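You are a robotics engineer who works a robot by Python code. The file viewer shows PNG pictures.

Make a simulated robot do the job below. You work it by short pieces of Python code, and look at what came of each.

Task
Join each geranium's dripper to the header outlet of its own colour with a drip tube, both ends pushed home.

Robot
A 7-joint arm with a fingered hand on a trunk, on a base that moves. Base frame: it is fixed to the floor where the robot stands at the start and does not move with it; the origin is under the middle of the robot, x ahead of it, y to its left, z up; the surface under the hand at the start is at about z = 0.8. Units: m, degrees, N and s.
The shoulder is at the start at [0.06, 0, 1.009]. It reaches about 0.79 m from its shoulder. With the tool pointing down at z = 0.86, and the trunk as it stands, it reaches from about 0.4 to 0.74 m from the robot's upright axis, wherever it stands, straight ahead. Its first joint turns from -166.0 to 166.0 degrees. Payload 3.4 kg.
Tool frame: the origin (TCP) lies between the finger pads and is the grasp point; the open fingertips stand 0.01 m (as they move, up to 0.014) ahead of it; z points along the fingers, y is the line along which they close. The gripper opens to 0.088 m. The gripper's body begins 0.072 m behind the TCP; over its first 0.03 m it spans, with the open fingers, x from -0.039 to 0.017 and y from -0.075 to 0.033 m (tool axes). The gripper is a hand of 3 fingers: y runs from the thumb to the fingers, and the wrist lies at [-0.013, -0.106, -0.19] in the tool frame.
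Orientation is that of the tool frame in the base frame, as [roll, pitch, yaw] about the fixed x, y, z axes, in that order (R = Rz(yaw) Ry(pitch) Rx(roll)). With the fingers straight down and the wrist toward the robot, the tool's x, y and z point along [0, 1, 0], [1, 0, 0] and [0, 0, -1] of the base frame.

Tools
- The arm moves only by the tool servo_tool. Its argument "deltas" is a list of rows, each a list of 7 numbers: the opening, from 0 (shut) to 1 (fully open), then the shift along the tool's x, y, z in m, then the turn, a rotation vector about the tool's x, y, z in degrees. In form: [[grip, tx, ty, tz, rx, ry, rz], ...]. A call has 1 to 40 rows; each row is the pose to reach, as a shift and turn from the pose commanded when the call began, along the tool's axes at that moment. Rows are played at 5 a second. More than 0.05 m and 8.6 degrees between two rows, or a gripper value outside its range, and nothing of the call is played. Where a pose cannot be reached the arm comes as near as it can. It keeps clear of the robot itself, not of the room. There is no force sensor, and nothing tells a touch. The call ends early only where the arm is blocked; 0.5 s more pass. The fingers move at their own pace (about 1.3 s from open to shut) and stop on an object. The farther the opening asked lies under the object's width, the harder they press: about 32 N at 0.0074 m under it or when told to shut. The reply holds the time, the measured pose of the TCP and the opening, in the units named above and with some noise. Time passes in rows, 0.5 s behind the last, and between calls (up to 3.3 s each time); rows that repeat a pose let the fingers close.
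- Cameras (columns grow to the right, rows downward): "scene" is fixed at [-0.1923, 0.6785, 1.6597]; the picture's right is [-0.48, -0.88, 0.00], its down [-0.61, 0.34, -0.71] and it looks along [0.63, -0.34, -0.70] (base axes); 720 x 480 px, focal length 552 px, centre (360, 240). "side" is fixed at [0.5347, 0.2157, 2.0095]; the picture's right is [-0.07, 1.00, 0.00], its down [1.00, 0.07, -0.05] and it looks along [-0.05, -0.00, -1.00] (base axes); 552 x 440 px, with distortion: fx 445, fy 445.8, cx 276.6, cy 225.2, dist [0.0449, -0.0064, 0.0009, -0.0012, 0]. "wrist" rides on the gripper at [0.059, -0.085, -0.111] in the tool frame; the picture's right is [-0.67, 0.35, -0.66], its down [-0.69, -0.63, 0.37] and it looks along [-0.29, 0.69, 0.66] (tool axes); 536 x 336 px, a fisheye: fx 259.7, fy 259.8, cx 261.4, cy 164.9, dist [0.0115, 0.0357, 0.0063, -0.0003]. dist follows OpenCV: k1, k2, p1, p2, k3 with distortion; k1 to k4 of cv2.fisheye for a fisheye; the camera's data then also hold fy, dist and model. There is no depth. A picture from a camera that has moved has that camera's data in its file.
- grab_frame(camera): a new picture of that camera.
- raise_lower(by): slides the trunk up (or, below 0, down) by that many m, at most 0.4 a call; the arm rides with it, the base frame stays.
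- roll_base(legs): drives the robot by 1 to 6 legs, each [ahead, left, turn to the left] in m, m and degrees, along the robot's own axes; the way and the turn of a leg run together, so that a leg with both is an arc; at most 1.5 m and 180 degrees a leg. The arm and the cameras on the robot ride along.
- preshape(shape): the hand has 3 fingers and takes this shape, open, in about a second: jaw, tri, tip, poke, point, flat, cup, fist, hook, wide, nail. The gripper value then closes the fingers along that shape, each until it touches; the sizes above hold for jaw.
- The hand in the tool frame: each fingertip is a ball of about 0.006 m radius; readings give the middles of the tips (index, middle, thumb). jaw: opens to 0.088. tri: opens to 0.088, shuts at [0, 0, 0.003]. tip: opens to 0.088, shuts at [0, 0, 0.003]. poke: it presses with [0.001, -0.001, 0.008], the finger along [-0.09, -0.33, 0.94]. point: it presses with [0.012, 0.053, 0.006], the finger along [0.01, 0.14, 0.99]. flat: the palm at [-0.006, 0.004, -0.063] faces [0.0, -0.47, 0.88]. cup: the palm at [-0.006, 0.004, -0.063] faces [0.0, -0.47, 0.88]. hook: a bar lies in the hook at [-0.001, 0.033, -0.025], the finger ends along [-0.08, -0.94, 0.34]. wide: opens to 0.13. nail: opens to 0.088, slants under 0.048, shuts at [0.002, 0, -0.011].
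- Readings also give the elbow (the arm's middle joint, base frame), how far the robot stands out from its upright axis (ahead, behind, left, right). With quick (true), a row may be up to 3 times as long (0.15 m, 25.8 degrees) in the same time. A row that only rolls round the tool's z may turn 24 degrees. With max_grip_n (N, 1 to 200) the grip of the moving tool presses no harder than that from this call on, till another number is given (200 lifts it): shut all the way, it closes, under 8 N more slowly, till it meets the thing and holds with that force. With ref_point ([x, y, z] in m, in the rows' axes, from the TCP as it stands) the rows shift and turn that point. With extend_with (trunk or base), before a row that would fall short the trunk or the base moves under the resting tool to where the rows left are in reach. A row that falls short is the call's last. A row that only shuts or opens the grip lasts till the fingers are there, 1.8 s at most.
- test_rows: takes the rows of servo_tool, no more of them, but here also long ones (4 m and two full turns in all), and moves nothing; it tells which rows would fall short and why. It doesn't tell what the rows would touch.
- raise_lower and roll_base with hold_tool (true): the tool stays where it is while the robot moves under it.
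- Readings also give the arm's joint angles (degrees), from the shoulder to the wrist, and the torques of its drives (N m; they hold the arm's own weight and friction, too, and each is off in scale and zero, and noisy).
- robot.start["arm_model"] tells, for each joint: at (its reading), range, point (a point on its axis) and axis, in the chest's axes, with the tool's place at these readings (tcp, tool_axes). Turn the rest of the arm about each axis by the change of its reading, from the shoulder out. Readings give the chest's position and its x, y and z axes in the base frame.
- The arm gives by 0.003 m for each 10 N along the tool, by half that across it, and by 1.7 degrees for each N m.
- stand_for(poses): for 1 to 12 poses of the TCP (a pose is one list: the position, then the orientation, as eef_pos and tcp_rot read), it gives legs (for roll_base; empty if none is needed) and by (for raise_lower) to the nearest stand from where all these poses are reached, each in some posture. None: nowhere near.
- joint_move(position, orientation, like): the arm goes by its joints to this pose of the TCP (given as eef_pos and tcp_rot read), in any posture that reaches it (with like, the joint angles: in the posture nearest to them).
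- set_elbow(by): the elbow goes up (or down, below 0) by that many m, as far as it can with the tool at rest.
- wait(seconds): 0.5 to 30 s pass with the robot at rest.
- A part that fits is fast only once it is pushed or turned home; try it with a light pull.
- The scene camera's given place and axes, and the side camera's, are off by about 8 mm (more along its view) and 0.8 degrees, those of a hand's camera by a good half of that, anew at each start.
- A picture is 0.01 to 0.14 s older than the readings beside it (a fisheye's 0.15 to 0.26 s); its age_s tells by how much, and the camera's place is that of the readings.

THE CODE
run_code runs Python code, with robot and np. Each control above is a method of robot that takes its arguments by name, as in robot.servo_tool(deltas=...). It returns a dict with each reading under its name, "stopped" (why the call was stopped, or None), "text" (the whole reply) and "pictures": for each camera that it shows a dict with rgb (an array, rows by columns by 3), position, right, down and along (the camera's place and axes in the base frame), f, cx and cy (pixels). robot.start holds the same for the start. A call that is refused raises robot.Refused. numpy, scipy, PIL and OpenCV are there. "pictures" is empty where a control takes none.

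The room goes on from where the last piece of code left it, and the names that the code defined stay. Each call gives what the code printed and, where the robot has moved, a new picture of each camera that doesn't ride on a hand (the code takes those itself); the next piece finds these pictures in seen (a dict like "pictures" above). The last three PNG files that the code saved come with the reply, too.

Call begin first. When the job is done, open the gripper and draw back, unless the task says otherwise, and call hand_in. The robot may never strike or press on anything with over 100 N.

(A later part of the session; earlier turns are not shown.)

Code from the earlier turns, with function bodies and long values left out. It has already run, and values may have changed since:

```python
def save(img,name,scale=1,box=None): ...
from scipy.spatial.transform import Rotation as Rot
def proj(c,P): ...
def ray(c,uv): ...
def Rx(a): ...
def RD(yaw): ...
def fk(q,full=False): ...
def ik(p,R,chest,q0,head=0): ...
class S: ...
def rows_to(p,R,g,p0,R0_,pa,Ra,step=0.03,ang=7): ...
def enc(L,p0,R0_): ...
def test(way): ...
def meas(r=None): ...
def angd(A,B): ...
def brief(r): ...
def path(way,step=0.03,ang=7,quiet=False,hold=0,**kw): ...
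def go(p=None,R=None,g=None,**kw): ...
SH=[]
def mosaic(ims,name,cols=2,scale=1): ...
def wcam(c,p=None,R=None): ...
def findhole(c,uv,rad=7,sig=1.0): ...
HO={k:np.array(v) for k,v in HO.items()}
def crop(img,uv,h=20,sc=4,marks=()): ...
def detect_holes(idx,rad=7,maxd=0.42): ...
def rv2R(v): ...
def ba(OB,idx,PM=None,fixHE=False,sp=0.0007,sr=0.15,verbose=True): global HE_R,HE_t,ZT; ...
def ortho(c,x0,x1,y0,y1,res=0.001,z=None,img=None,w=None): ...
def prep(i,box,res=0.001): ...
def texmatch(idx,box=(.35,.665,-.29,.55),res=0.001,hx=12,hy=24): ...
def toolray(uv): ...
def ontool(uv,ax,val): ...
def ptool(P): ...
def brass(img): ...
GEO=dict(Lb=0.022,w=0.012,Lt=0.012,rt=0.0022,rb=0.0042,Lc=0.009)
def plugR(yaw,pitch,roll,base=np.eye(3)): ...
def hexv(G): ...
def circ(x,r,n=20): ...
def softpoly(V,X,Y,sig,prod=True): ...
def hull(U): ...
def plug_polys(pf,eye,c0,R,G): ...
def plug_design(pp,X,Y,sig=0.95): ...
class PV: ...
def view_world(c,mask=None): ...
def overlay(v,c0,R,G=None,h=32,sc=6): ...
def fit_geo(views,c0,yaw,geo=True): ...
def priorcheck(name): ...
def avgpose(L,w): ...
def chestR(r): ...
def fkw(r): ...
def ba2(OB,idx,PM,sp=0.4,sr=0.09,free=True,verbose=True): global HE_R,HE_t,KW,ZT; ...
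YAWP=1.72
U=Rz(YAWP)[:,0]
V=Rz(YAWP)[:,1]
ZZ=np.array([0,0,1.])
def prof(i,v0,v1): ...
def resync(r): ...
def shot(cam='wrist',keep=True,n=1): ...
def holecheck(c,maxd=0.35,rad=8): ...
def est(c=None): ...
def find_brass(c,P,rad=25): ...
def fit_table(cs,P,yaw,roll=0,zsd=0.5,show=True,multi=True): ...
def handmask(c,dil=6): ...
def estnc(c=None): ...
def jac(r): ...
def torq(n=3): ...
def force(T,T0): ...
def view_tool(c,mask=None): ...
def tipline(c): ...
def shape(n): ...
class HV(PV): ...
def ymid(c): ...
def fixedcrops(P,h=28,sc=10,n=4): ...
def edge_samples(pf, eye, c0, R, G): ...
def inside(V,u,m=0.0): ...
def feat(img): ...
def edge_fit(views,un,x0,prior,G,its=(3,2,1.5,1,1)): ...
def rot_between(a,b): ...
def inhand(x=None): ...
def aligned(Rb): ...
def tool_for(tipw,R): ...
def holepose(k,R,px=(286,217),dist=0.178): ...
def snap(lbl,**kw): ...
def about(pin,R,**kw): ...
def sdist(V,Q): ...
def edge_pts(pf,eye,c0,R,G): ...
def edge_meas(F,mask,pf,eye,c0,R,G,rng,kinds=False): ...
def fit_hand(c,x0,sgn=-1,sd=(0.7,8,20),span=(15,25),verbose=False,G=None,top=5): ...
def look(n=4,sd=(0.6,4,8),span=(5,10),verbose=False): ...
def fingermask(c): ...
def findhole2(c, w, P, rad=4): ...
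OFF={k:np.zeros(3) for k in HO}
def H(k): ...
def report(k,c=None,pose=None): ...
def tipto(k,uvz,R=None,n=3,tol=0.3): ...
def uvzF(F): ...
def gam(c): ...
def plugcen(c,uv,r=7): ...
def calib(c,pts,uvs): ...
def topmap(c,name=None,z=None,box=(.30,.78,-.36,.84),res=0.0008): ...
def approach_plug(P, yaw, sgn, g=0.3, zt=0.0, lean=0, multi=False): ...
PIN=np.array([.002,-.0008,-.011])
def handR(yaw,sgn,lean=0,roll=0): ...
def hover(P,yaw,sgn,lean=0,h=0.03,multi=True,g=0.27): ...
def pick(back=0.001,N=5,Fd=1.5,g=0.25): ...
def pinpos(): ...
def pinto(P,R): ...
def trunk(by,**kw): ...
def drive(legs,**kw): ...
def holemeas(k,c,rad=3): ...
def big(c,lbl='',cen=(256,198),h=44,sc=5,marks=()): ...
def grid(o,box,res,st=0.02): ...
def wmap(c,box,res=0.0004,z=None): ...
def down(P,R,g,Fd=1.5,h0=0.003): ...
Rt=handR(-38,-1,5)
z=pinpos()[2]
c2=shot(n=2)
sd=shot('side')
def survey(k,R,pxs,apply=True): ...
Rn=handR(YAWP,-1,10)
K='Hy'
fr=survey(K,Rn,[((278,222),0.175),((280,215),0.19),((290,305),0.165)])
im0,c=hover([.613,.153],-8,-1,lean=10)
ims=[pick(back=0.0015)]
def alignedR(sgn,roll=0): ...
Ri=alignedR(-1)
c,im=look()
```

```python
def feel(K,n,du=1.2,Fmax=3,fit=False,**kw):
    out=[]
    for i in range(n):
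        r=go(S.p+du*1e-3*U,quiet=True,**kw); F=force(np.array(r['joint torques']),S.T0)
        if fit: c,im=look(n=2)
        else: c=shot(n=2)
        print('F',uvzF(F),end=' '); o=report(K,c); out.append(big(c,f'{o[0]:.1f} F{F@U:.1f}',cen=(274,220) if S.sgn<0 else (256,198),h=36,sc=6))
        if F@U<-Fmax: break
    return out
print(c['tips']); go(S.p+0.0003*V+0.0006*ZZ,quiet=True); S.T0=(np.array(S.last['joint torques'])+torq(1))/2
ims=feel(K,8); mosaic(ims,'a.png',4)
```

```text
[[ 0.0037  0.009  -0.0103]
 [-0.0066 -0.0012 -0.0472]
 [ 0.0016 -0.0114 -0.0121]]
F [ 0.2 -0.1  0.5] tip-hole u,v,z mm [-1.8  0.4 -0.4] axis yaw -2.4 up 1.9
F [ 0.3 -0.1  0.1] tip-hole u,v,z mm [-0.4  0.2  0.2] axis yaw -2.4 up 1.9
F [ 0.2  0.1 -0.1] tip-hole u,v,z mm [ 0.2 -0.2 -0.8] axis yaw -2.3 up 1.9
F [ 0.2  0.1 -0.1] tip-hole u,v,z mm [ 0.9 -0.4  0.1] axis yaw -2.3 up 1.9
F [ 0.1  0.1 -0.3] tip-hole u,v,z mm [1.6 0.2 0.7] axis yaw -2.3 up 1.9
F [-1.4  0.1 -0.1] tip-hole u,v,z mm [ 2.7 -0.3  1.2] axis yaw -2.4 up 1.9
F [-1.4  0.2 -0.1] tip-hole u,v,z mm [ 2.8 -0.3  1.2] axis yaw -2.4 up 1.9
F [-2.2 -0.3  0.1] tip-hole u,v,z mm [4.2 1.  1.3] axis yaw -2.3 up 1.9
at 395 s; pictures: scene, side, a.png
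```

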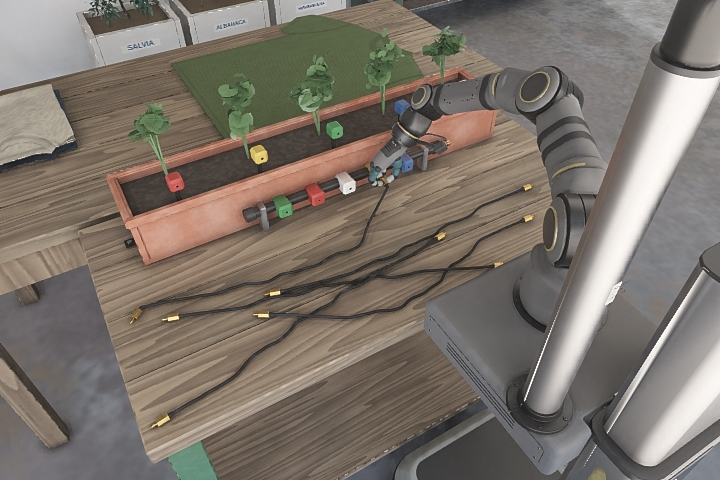

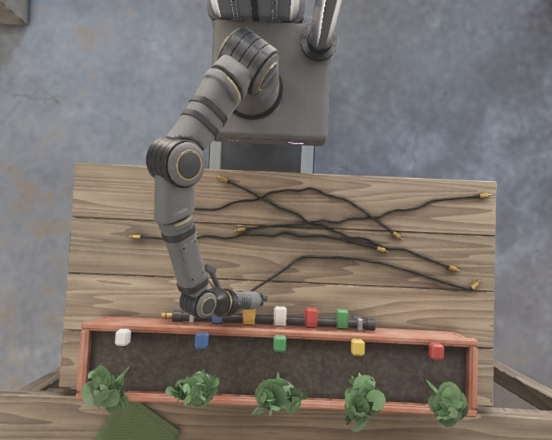

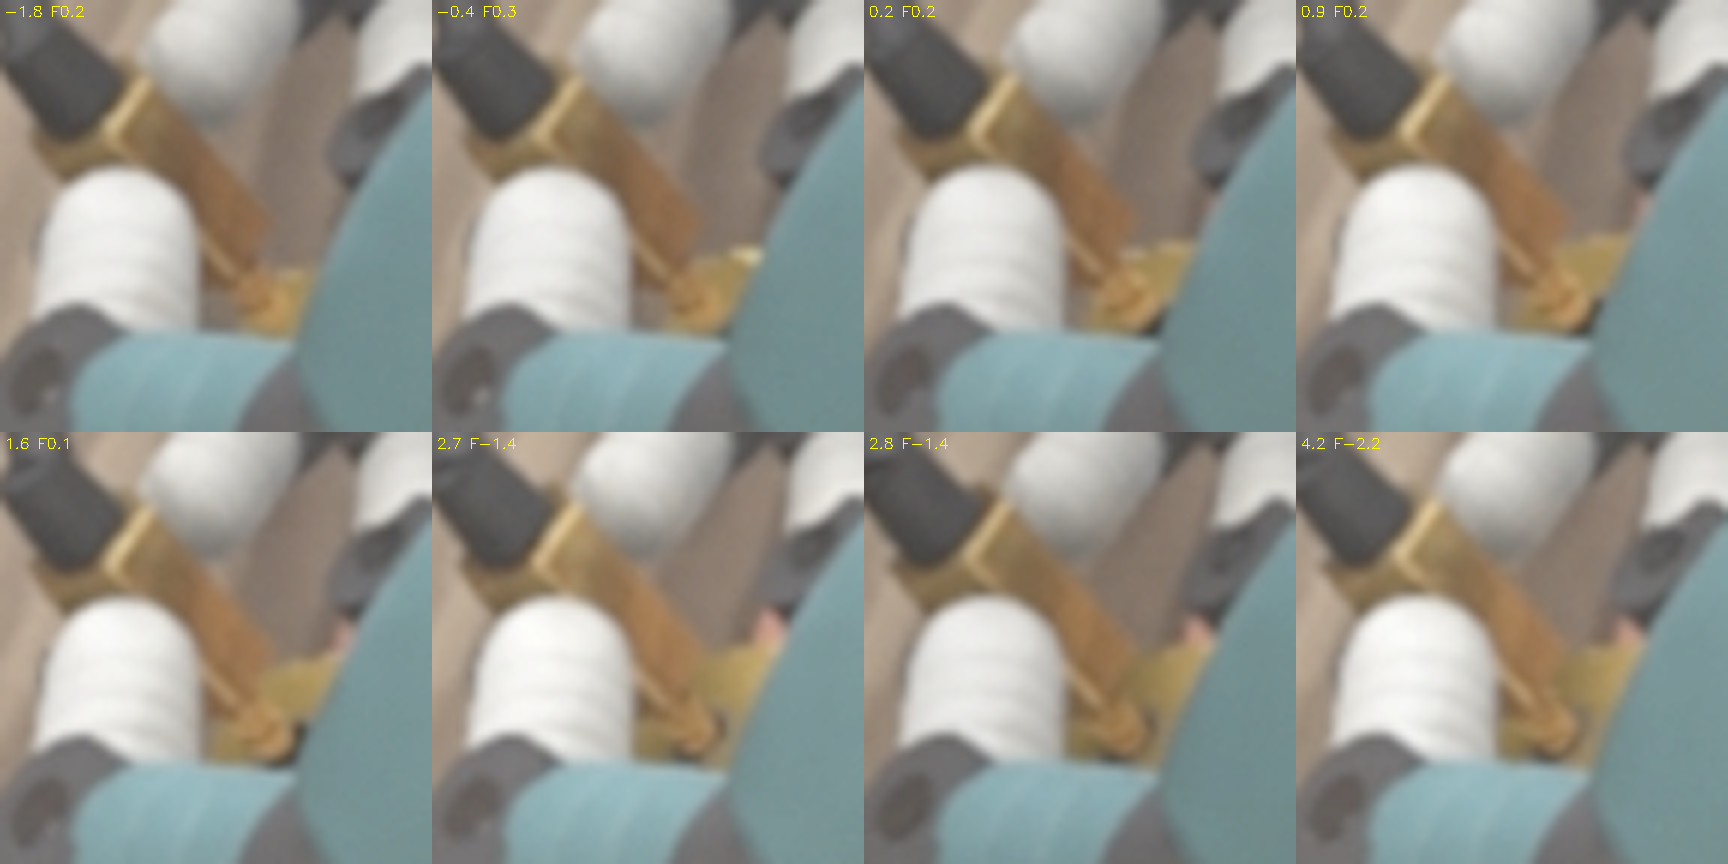

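```python
ims=feel(K,8,du=1.5,Fmax=9,max_grip_n=14); mosaic(ims,'a.png',4); print(S.last['fingertips'],S.last['width'])
```

```text
F [-2.   0.1 -0.8] tip-hole u,v,z mm [6.3 0.1 0.1] axis yaw -2.4 up 1.9
F [-1.7 -0.3 -1.1] tip-hole u,v,z mm [7.5 0.2 0.4] axis yaw -2.3 up 1.8
F [-5.9 -0.4 -0.2] tip-hole u,v,z mm [ 8.5 -0.3  0.1] axis yaw -2.4 up 1.9
F [-7.6 -0.4 -0.8] tip-hole u,v,z mm [ 9.7 -0.1  1.8] axis yaw -2.3 up 1.8
F [-10.   -0.6   0.1] tip-hole u,v,z mm [10.1  0.3  1.9] axis yaw -2.3 up 1.8
[[0.0036, 0.0086, -0.0115], [-0.0068, -0.0017, -0.0492], [0.0042, -0.0118, -0.0107]] 0.0065
at 398 s; pictures: scene, side, a.png
```

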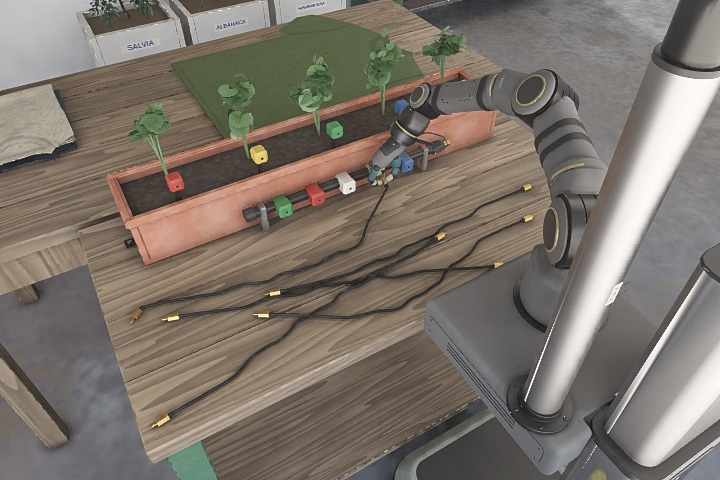

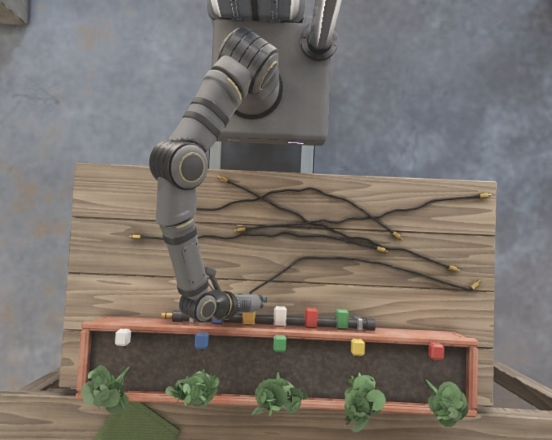

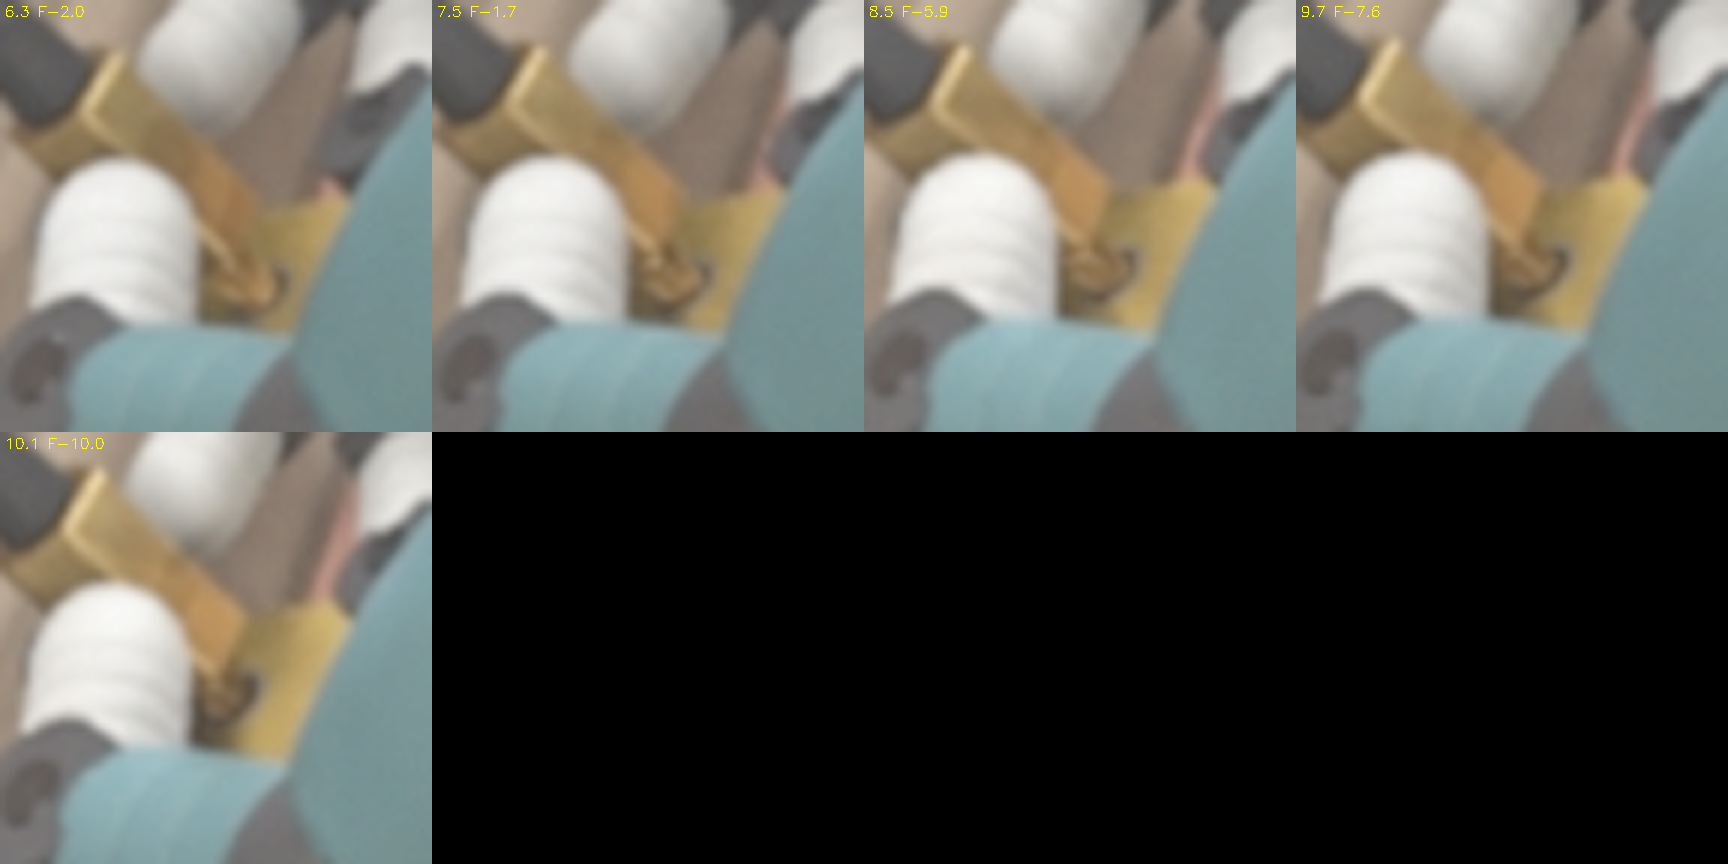

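```python
ims=[]
for c,x0 in zip([SH[-10],SH[-6],SH[-5],SH[-3],SH[-1]],[0,0.5,3,5,6.5]):
    x,cc,Rp,im=fit_hand(c,[x0,-1.3,-10.5,0,-5,0],-1,sd=(.6,4,8),span=(5,10)); S.x=x; report(K,c); ims.append(im); print(c['tips'][[0,2]].tolist())
mosaic(ims,'a.png',5,0.85)
```

```text
in hand [-0.2 -1.5 -8.8 -0.4 -6.6 18.3] tip [-22.1  -1.4  -6.2] +- [0.1 0.9 0.8] px [286.  237.2] score 20.8
tip-hole u,v,z mm [ 1.4  0.4 -1.2] axis yaw -0.8 up 0.2
[[0.0026, 0.0079, -0.0108], [0.0029, -0.0118, -0.0107]]
in hand [ 0.3 -1.4 -8.2  3.1 -2.8 29.4] tip [-21.6  -2.6  -7.1] +- [0.3 1.1 0.9] px [285.9 238.1] score 23.7
tip-hole u,v,z mm [4.1 0.6 0.7] axis yaw -4.2 up 4.0
[[0.003, 0.0084, -0.0105], [0.0029, -0.0118, -0.0107]]
in hand [ 2.7 -1.3 -8.1 -1.6 -2.4 13.5] tip [-19.3  -0.7  -7.1] +- [0.5 0.8 0.7] px [284.4 233.3] score 22.4
tip-hole u,v,z mm [ 3.9  1.5 -0.7] axis yaw 0.3 up 4.4
[[0.0025, 0.008, -0.0101], [0.0029, -0.0118, -0.0107]]
in hand [ 3.9 -1.4 -7.5 -3.2 -2.4 64.1] tip [-18.   -0.2  -6.6] +- [0.2 0.2 0.5] px [282.7 231.4] score 22.0
tip-hole u,v,z mm [ 5.   1.8 -1.4] axis yaw 1.9 up 4.4
[[0.0036, 0.0086, -0.0115], [0.0042, -0.0118, -0.0107]]
in hand [ 4.5 -1.3 -8.  -2.4 -0.9  9.7] tip [-17.5  -0.4  -7.7] +- [0.3 0.6 0.4] px [283.3 230.9] score 23.9
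tip-hole u,v,z mm [5.9 2.1 1.4] axis yaw 1.2 up 5.9
[[0.0036, 0.0086, -0.0115], [0.0042, -0.0118, -0.0107]]
at 398 s; pictures: a.png
```

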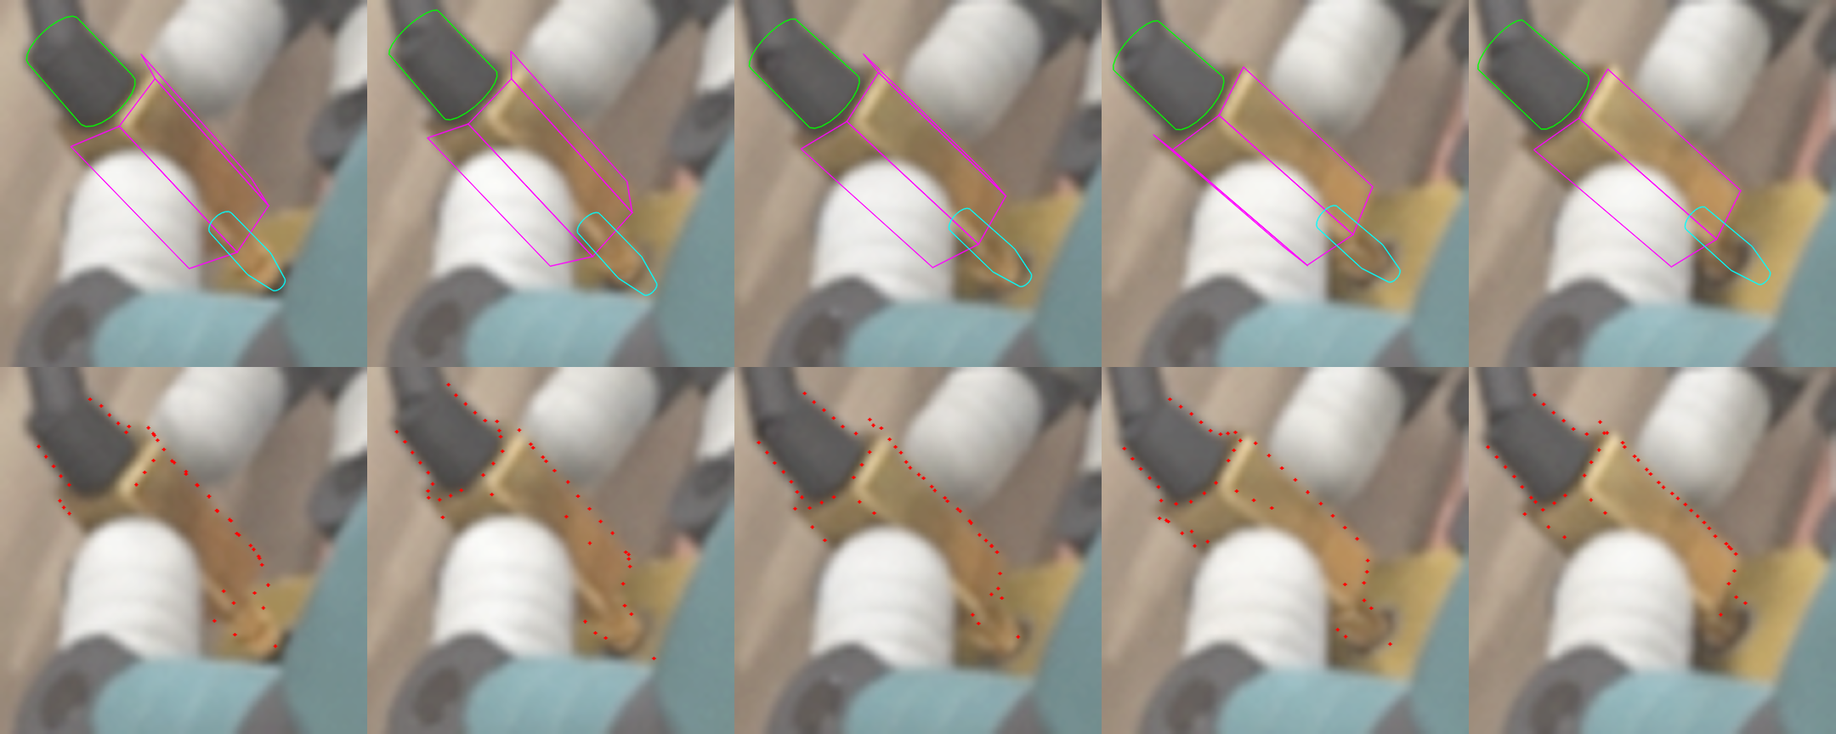

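```python
go(g=0.0,max_grip_n=28,hold=2,quiet=True)
ims=feel(K,4,du=1.5,Fmax=16,fit=True); mosaic(ims,'a.png',4); print(S.last['fingertips'],S.last['width'])
```

```text
in hand [ 5.1 -1.7 -8.  -0.8 -1.3 11.7] tip [-16.9  -1.4  -7.5] +- [0.5 1.  1.1] px [281.9 231.7] score 24.0
F [-12.2   1.2  -1.4] tip-hole u,v,z mm [5.6 1.6 1.2] axis yaw -0.4 up 5.4
in hand [ 5.2 -1.7 -8.2 -0.7 -1.4 11.3] tip [-16.8  -1.4  -7.6] +- [0.  0.8 1. ] px [281.9 231.6] score 24.1
F [-16.5   1.7  -1.6] tip-hole u,v,z mm [6.8 0.7 0.7] axis yaw -0.3 up 5.2
[[0.003, 0.0078, -0.0093], [-0.0068, -0.0017, -0.0492], [0.0052, -0.0113, -0.0096]] 0.0029
at 400 s; pictures: scene, side, a.png
```

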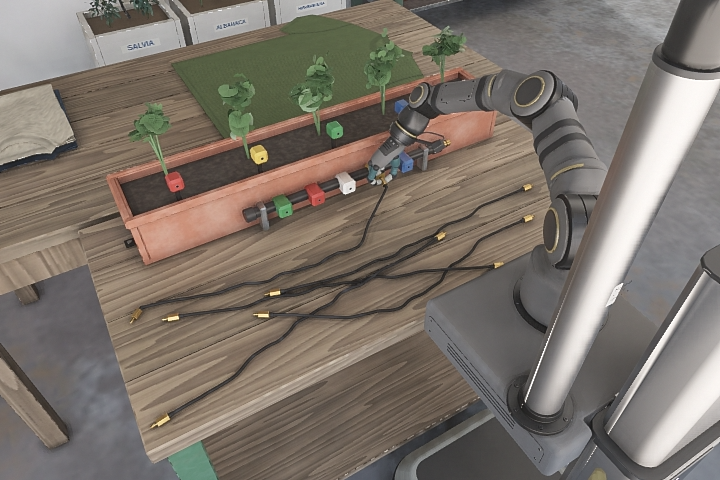

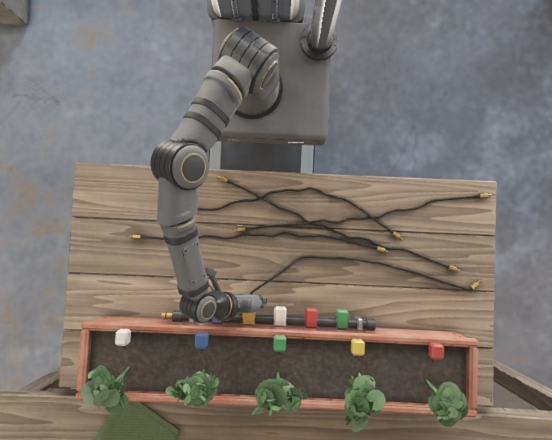

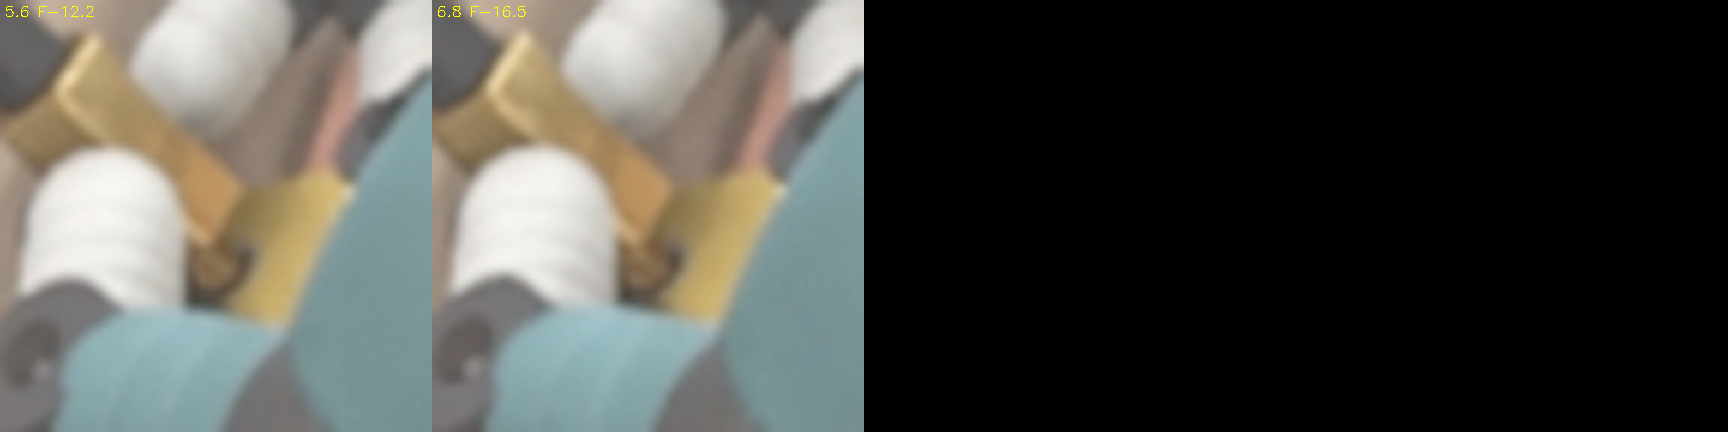

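```python
ims=[]
for i in range(8):
    r=go(S.p-0.0015*U,quiet=True,max_grip_n=10); F=force(np.array(r['joint torques']),S.T0); c=shot(n=2); print('F',uvzF(F),end=' '); report(K,c); ims.append(big(c,f'F{F@U:.1f}',cen=(274,220),h=36,sc=6))
    if F@U>-2: break
go(g=0.4,hold=3,quiet=True); c=shot(n=2); ims.append(big(c,'open',cen=(274,220),h=36,sc=6))
go(S.p-0.012*U+0.012*ZZ-0.005*V,step=0.005,hold=2,quiet=True); c=shot(n=3); ims.append(big(c,'away',cen=(274,220),h=36,sc=6))
mosaic(ims,'a.png',4); save(gam(c),'b.png',2)
```

```text
F [-13.    1.4  -0.2] tip-hole u,v,z mm [6.5 1.9 0.3] axis yaw -0.3 up 5.3
F [-7.4  1.2 -0.5] tip-hole u,v,z mm [6.3 1.3 0.4] axis yaw -0.4 up 5.4
F [-6.7  1.2 -0.2] tip-hole u,v,z mm [6.2 0.2 0. ] axis yaw -0.5 up 5.3
F [-3.6  1.6 -0.6] tip-hole u,v,z mm [ 6.  -0.   0.6] axis yaw -0.5 up 5.4
F [ 0.7 -0.3  0.3] tip-hole u,v,z mm [ 4.7 -0.6  0.5] axis yaw -0.6 up 5.4
at 407 s; pictures: scene, side, a.png, b.png
```

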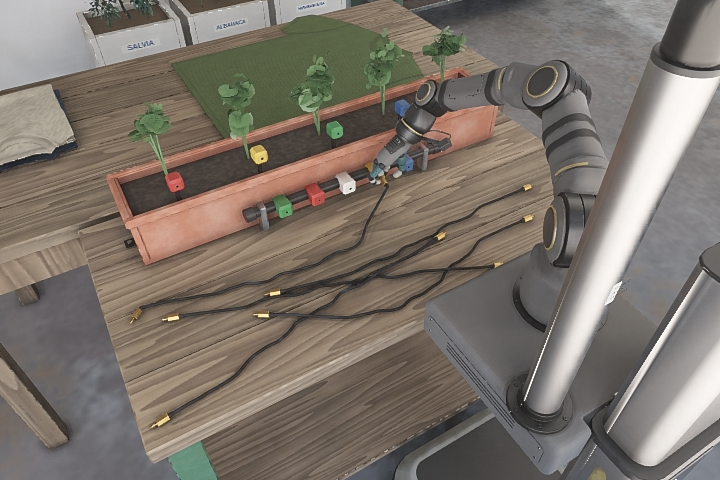

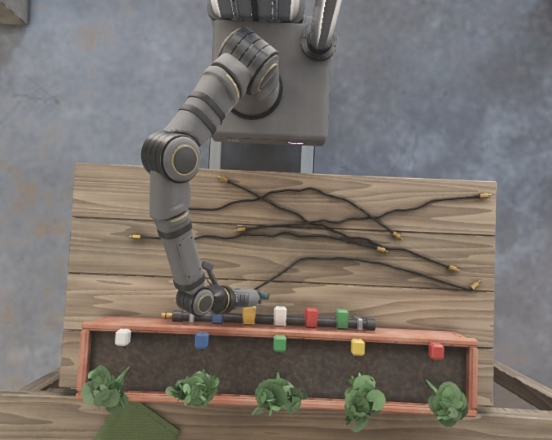

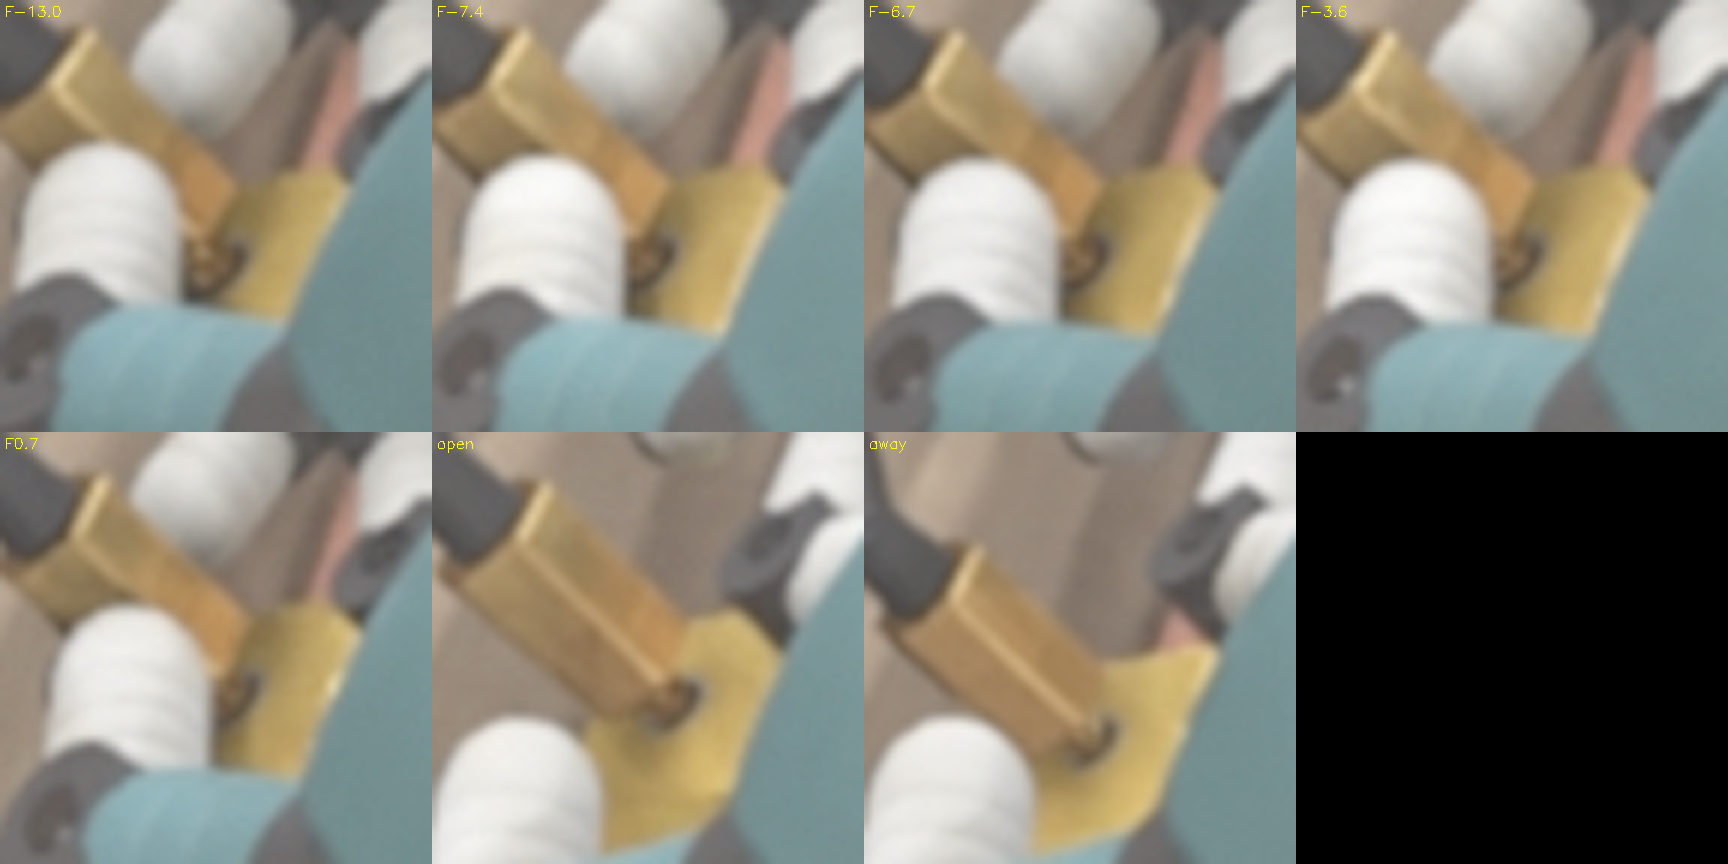

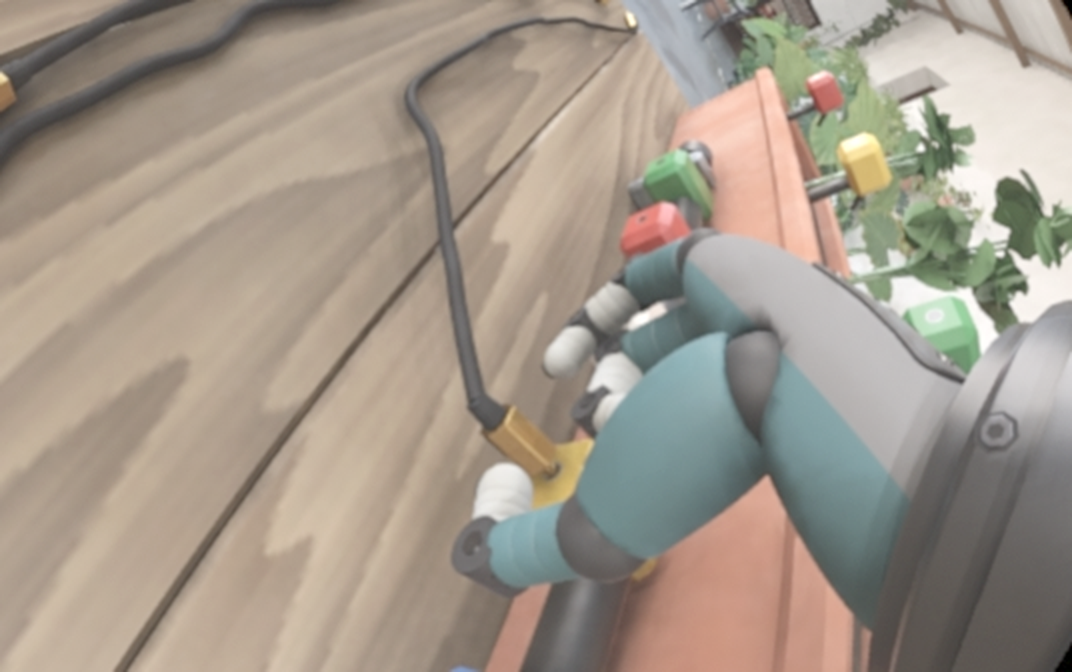

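```python
def gapfit(k,cs,g0=(0,2,4,6,8)):
    vs=[view_world(c,fingermask(c)|handmask(c,0)&(np.arange(536)[None]>300)) for c in cs]; best=None
    def un(x):
        R=plugR(YAWP+x[3],x[4],x[5]); return H(k)+(x[1]*V+x[2]*ZZ)*1e-3-R[:,0]*(GEO['Lb']/2+x[0]*1e-3),R
    for g in g0:
        for roll in (0,15,30,45):
            x,sc_,C,M=edge_fit(vs,un,[g,0,0,0,0,roll],lambda x:np.array([x[1]/0.4,x[2]/0.4,x[3]/3,x[4]/3,(x[5]-roll)/20]),GEO,its=(2,1.5,1,1))
            if best is None or sc_>best[0]: best=(sc_,x,np.sqrt(C[0,0]))
    x=best[1]; print(k,'gap mm',round(x[0],1),'+-',round(best[2],1),np.round(x[1:],1),'score',round(best[0],1)); S.gap=x
    for v,c in zip(vs,cs): v.img=gam(c)
    return x,[overlay(v,*un(x),None,36,6) for v in vs]
x,ims=gapfit(K,SH[-2:])
go(S.p-0.02*U+0.045*ZZ,step=0.01,quiet=True); shape('tip'); go(g=0.35,hold=2,quiet=True)
TIP=np.array([0,-.0005,.003]); Rn=handR(YAWP,-1,10)
go(H(K)-0.034*U+0.02*ZZ-Rn@TIP,Rn,step=0.01,hold=3); c=shot(n=3); x,im2=gapfit(K,[c]); mosaic(ims+im2,'a.png',3); save(gam(c),'b.png',1.5)
```

```text
Hy gap mm 6.0 +- 0.5 [ 0.4  0.2  2.  -3.7 16.4] score 36.0
t 412.3 p [0.6554 0.1639 0.8717] rpy [179.9, 10.3, -178.2] err mm [-2.4  2.3 -2.2] ang 0.33 w 0.0326 q [40, 63, 46, 79, -3, 48, -107] ch [0.1008, 0.1314, 1.1087] stop None
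Hy gap mm 6.6 +- 1.0 [-0.1 -0.   2.  -1.7 37.8] score 11.7
at 412 s; pictures: scene, side, a.png, b.png
```

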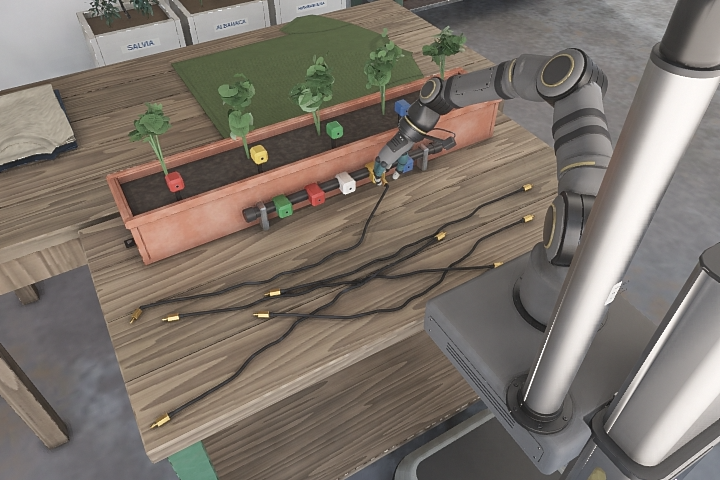

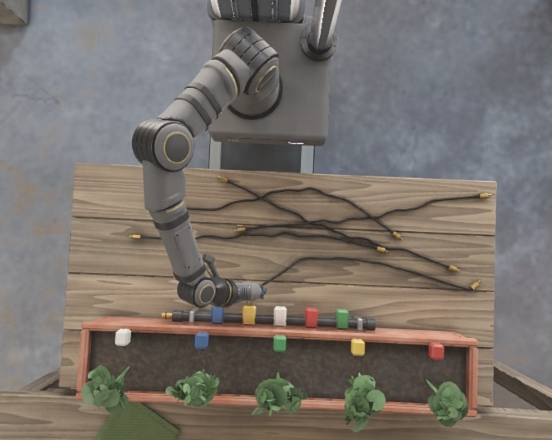

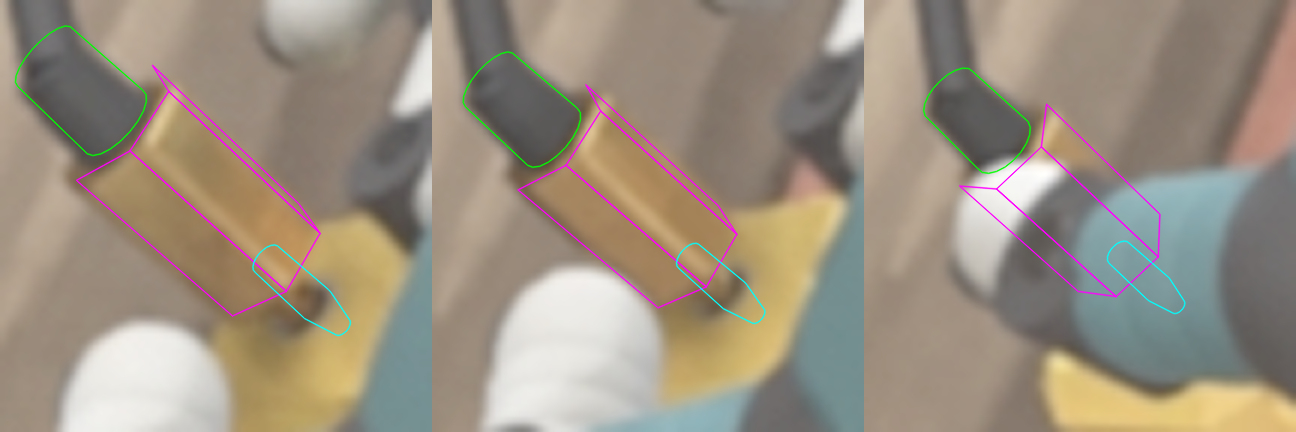

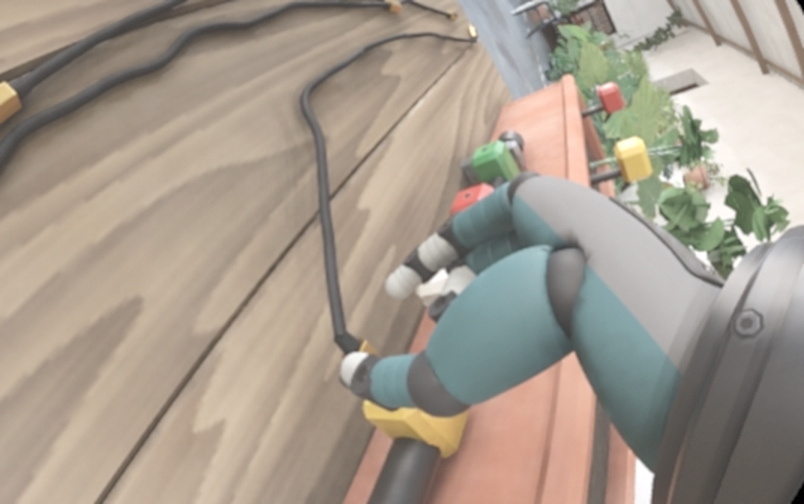

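```python
def ptto(P,R,T,n=2,step=0.008,**kw):
    go(P-R@T,R,step=step,hold=2,quiet=True,**kw)
    for i in range(n):
        p,Rm=estnc(); e=P-(p+Rm@T)
        if np.linalg.norm(e)<0.0004: break
        go(S.p+e*0.7,hold=1,quiet=True)
def rel(k,T,c=None):
    p,Rm=estnc(c); d=p+Rm@T-H(k); return np.round(np.array([d@U,d@V,d[2]])*1e3,1)
go(g=0.2,quiet=True)
ptto(H(K)-0.032*U-0.0012*ZZ,Rn,TIP); S.T0=torq(2); c=shot(n=2); ims=[big(c,'open',cen=(262,218),h=36,sc=6)]; print(rel(K,TIP,c))
r=go(g=0.0,max_grip_n=14,hold=2,quiet=True); c=shot(n=2); ims.append(big(c,'shut',cen=(262,218),h=36,sc=6)); print(rel(K,TIP,c),uvzF(force(np.array(r['joint torques']),S.T0)),r['width'],r['fingertips'])
for i in range(10):
    r=go(S.p+0.0015*U,quiet=True); F=force(np.array(r['joint torques']),S.T0); c=shot(n=2); o=rel(K,TIP,c); print(uvzF(F),o,r['width']); ims.append(big(c,f'{o[0]} F{F@U:.1f}',cen=(262,218),h=36,sc=6))
    if F@U<-20: break
mosaic(ims,'a.png',4)
```

```text
[-32.3  -0.2  -1. ]
[-33.   -0.1  -0.6] [-1.1  0.7  1.3] 0.0 [[0.0015, 0.005, 0.0042], [-0.0075, -0.0029, -0.0435], [0.0002, -0.0093, 0.002]]
[-1.6 -0.1 -0.3] [-31.3  -0.   -0.1] 0.0001
[-3.3 -0.6  2. ] [-30.3   1.   -0.7] 0.0005
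[-5.6 -0.1  2.7] [-29.4   0.9  -1.5] 0.0006
[-6.9 -0.8  3. ] [-28.6   1.6  -1.4] 0.0006
[-8.3  0.2  2.8] [-27.1   1.2  -0.3] 0.0005
[-11.3  -0.2   3.1] [-26.1   1.4  -0.1] 0.0005
[-13.1   1.    3.2] [-25.7   1.4   0.1] 0.0005
[-14.5   0.5   3. ] [-25.7   1.6  -0.5] 0.0005
[-17.9  -0.4   4.6] [-24.6   1.4  -0.6] 0.0005
[-19.7   0.6   3.6] [-24.9   1.2  -0.9] 0.0006
at 424 s; pictures: scene, side, a.png
```

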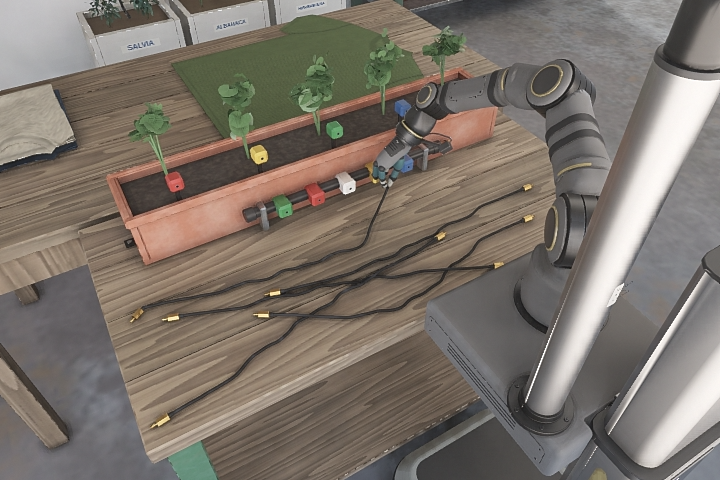

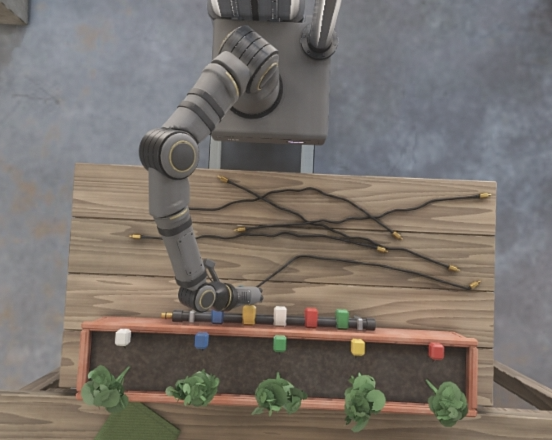

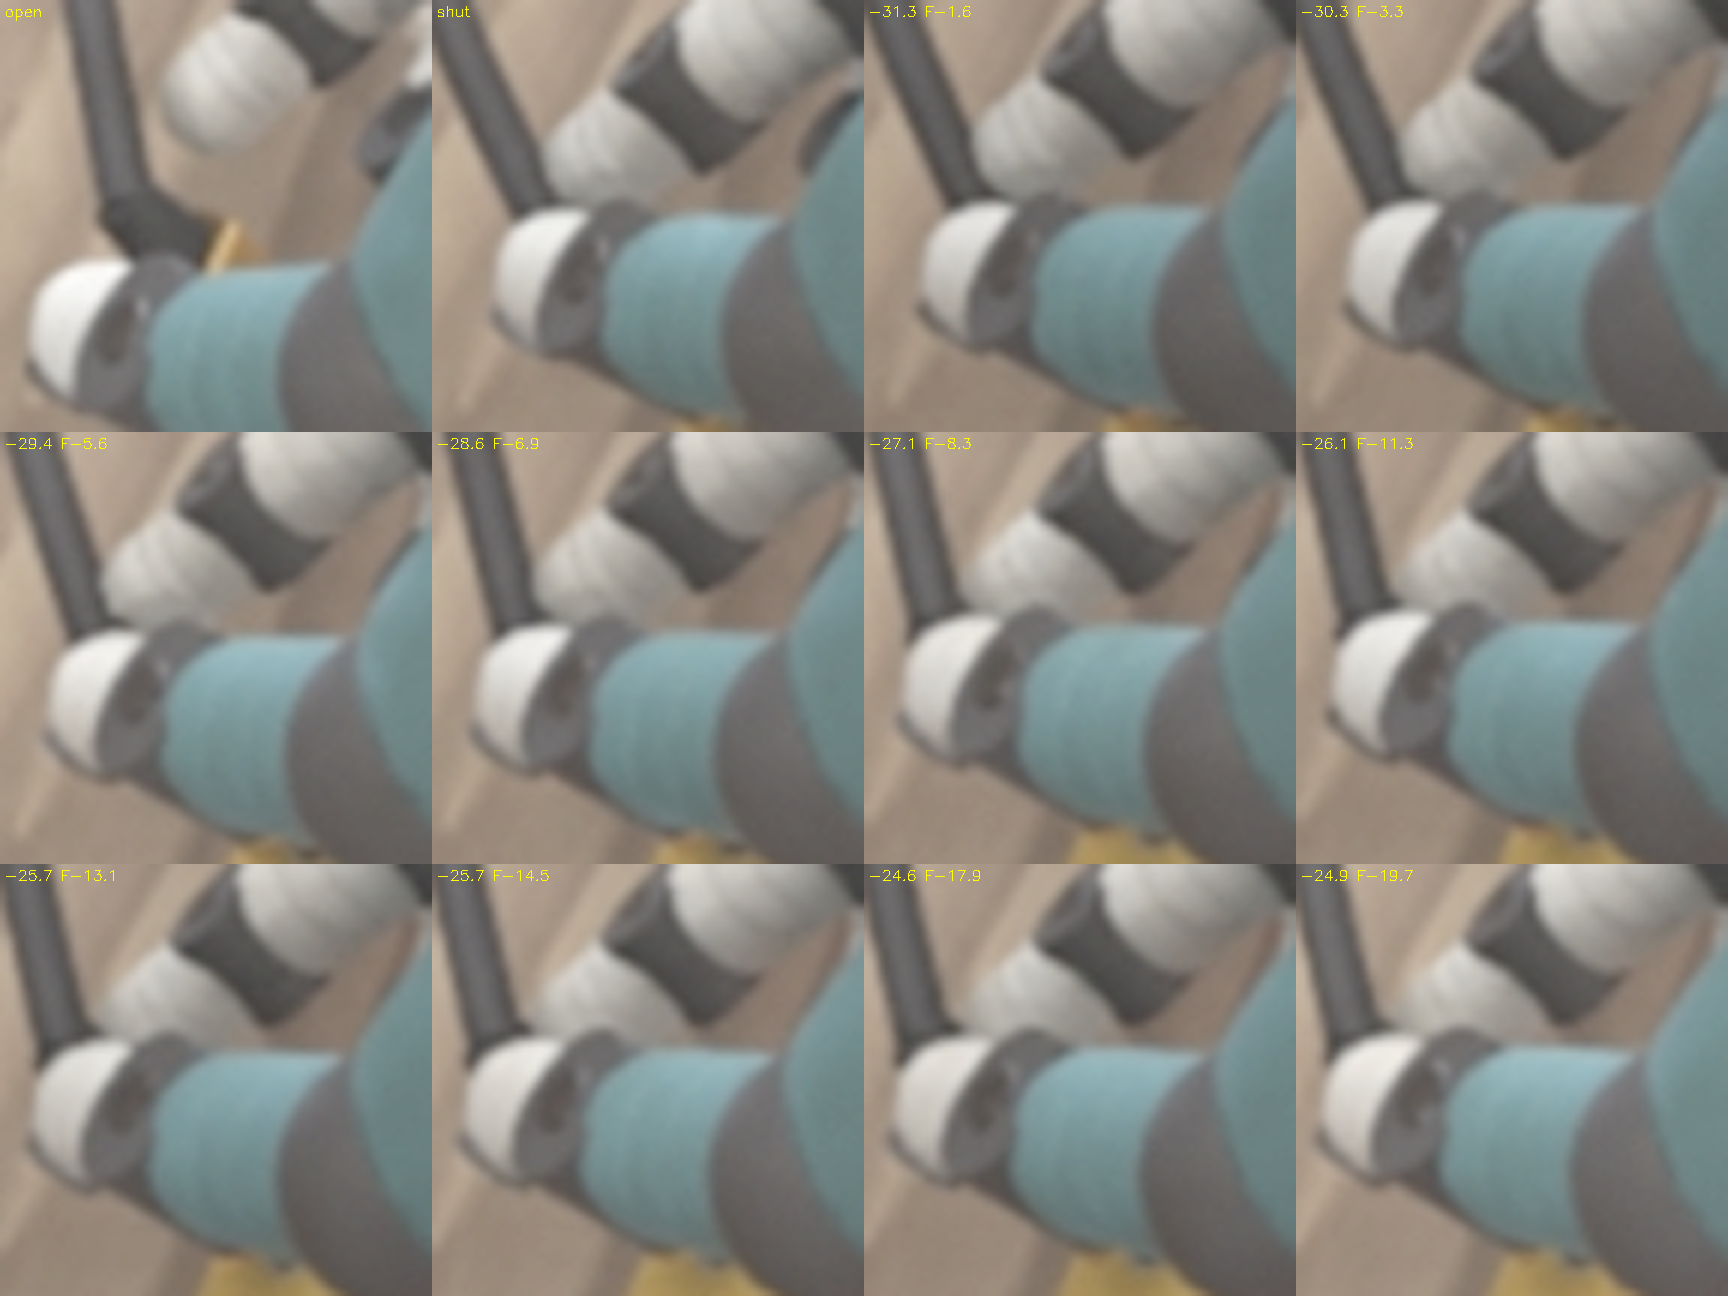

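```python
go(S.p-0.008*U,step=0.003,quiet=True); r=go(g=0.45,hold=2,quiet=True); print(uvzF(force(np.array(r['joint torques']),S.T0)))
go(S.p-0.004*U,quiet=True)
go(g=0.8,quiet=True)
cs=[]
for d in ((-0.012,-0.004,0.03),(-0.010,-0.02,0.035)):
    go(H(K)+d[0]*U+d[1]*V+d[2]*ZZ-Rn@TIP,Rn,step=0.01,hold=3,quiet=True); cs.append(shot(n=3))
x,ims=gapfit(K,cs); mosaic(ims+[crop(gam(c),proj(wcam(c),H(K)-.006*U),36,6) for c in cs],'a.png',4)
```

```text
[ 0.1  0.  -0. ]
Hy gap mm 7.1 +- 0.4 [ 0.1  0.4  3.7 -1.7  2. ] score 44.6
at 430 s; pictures: scene, side, a.png
```

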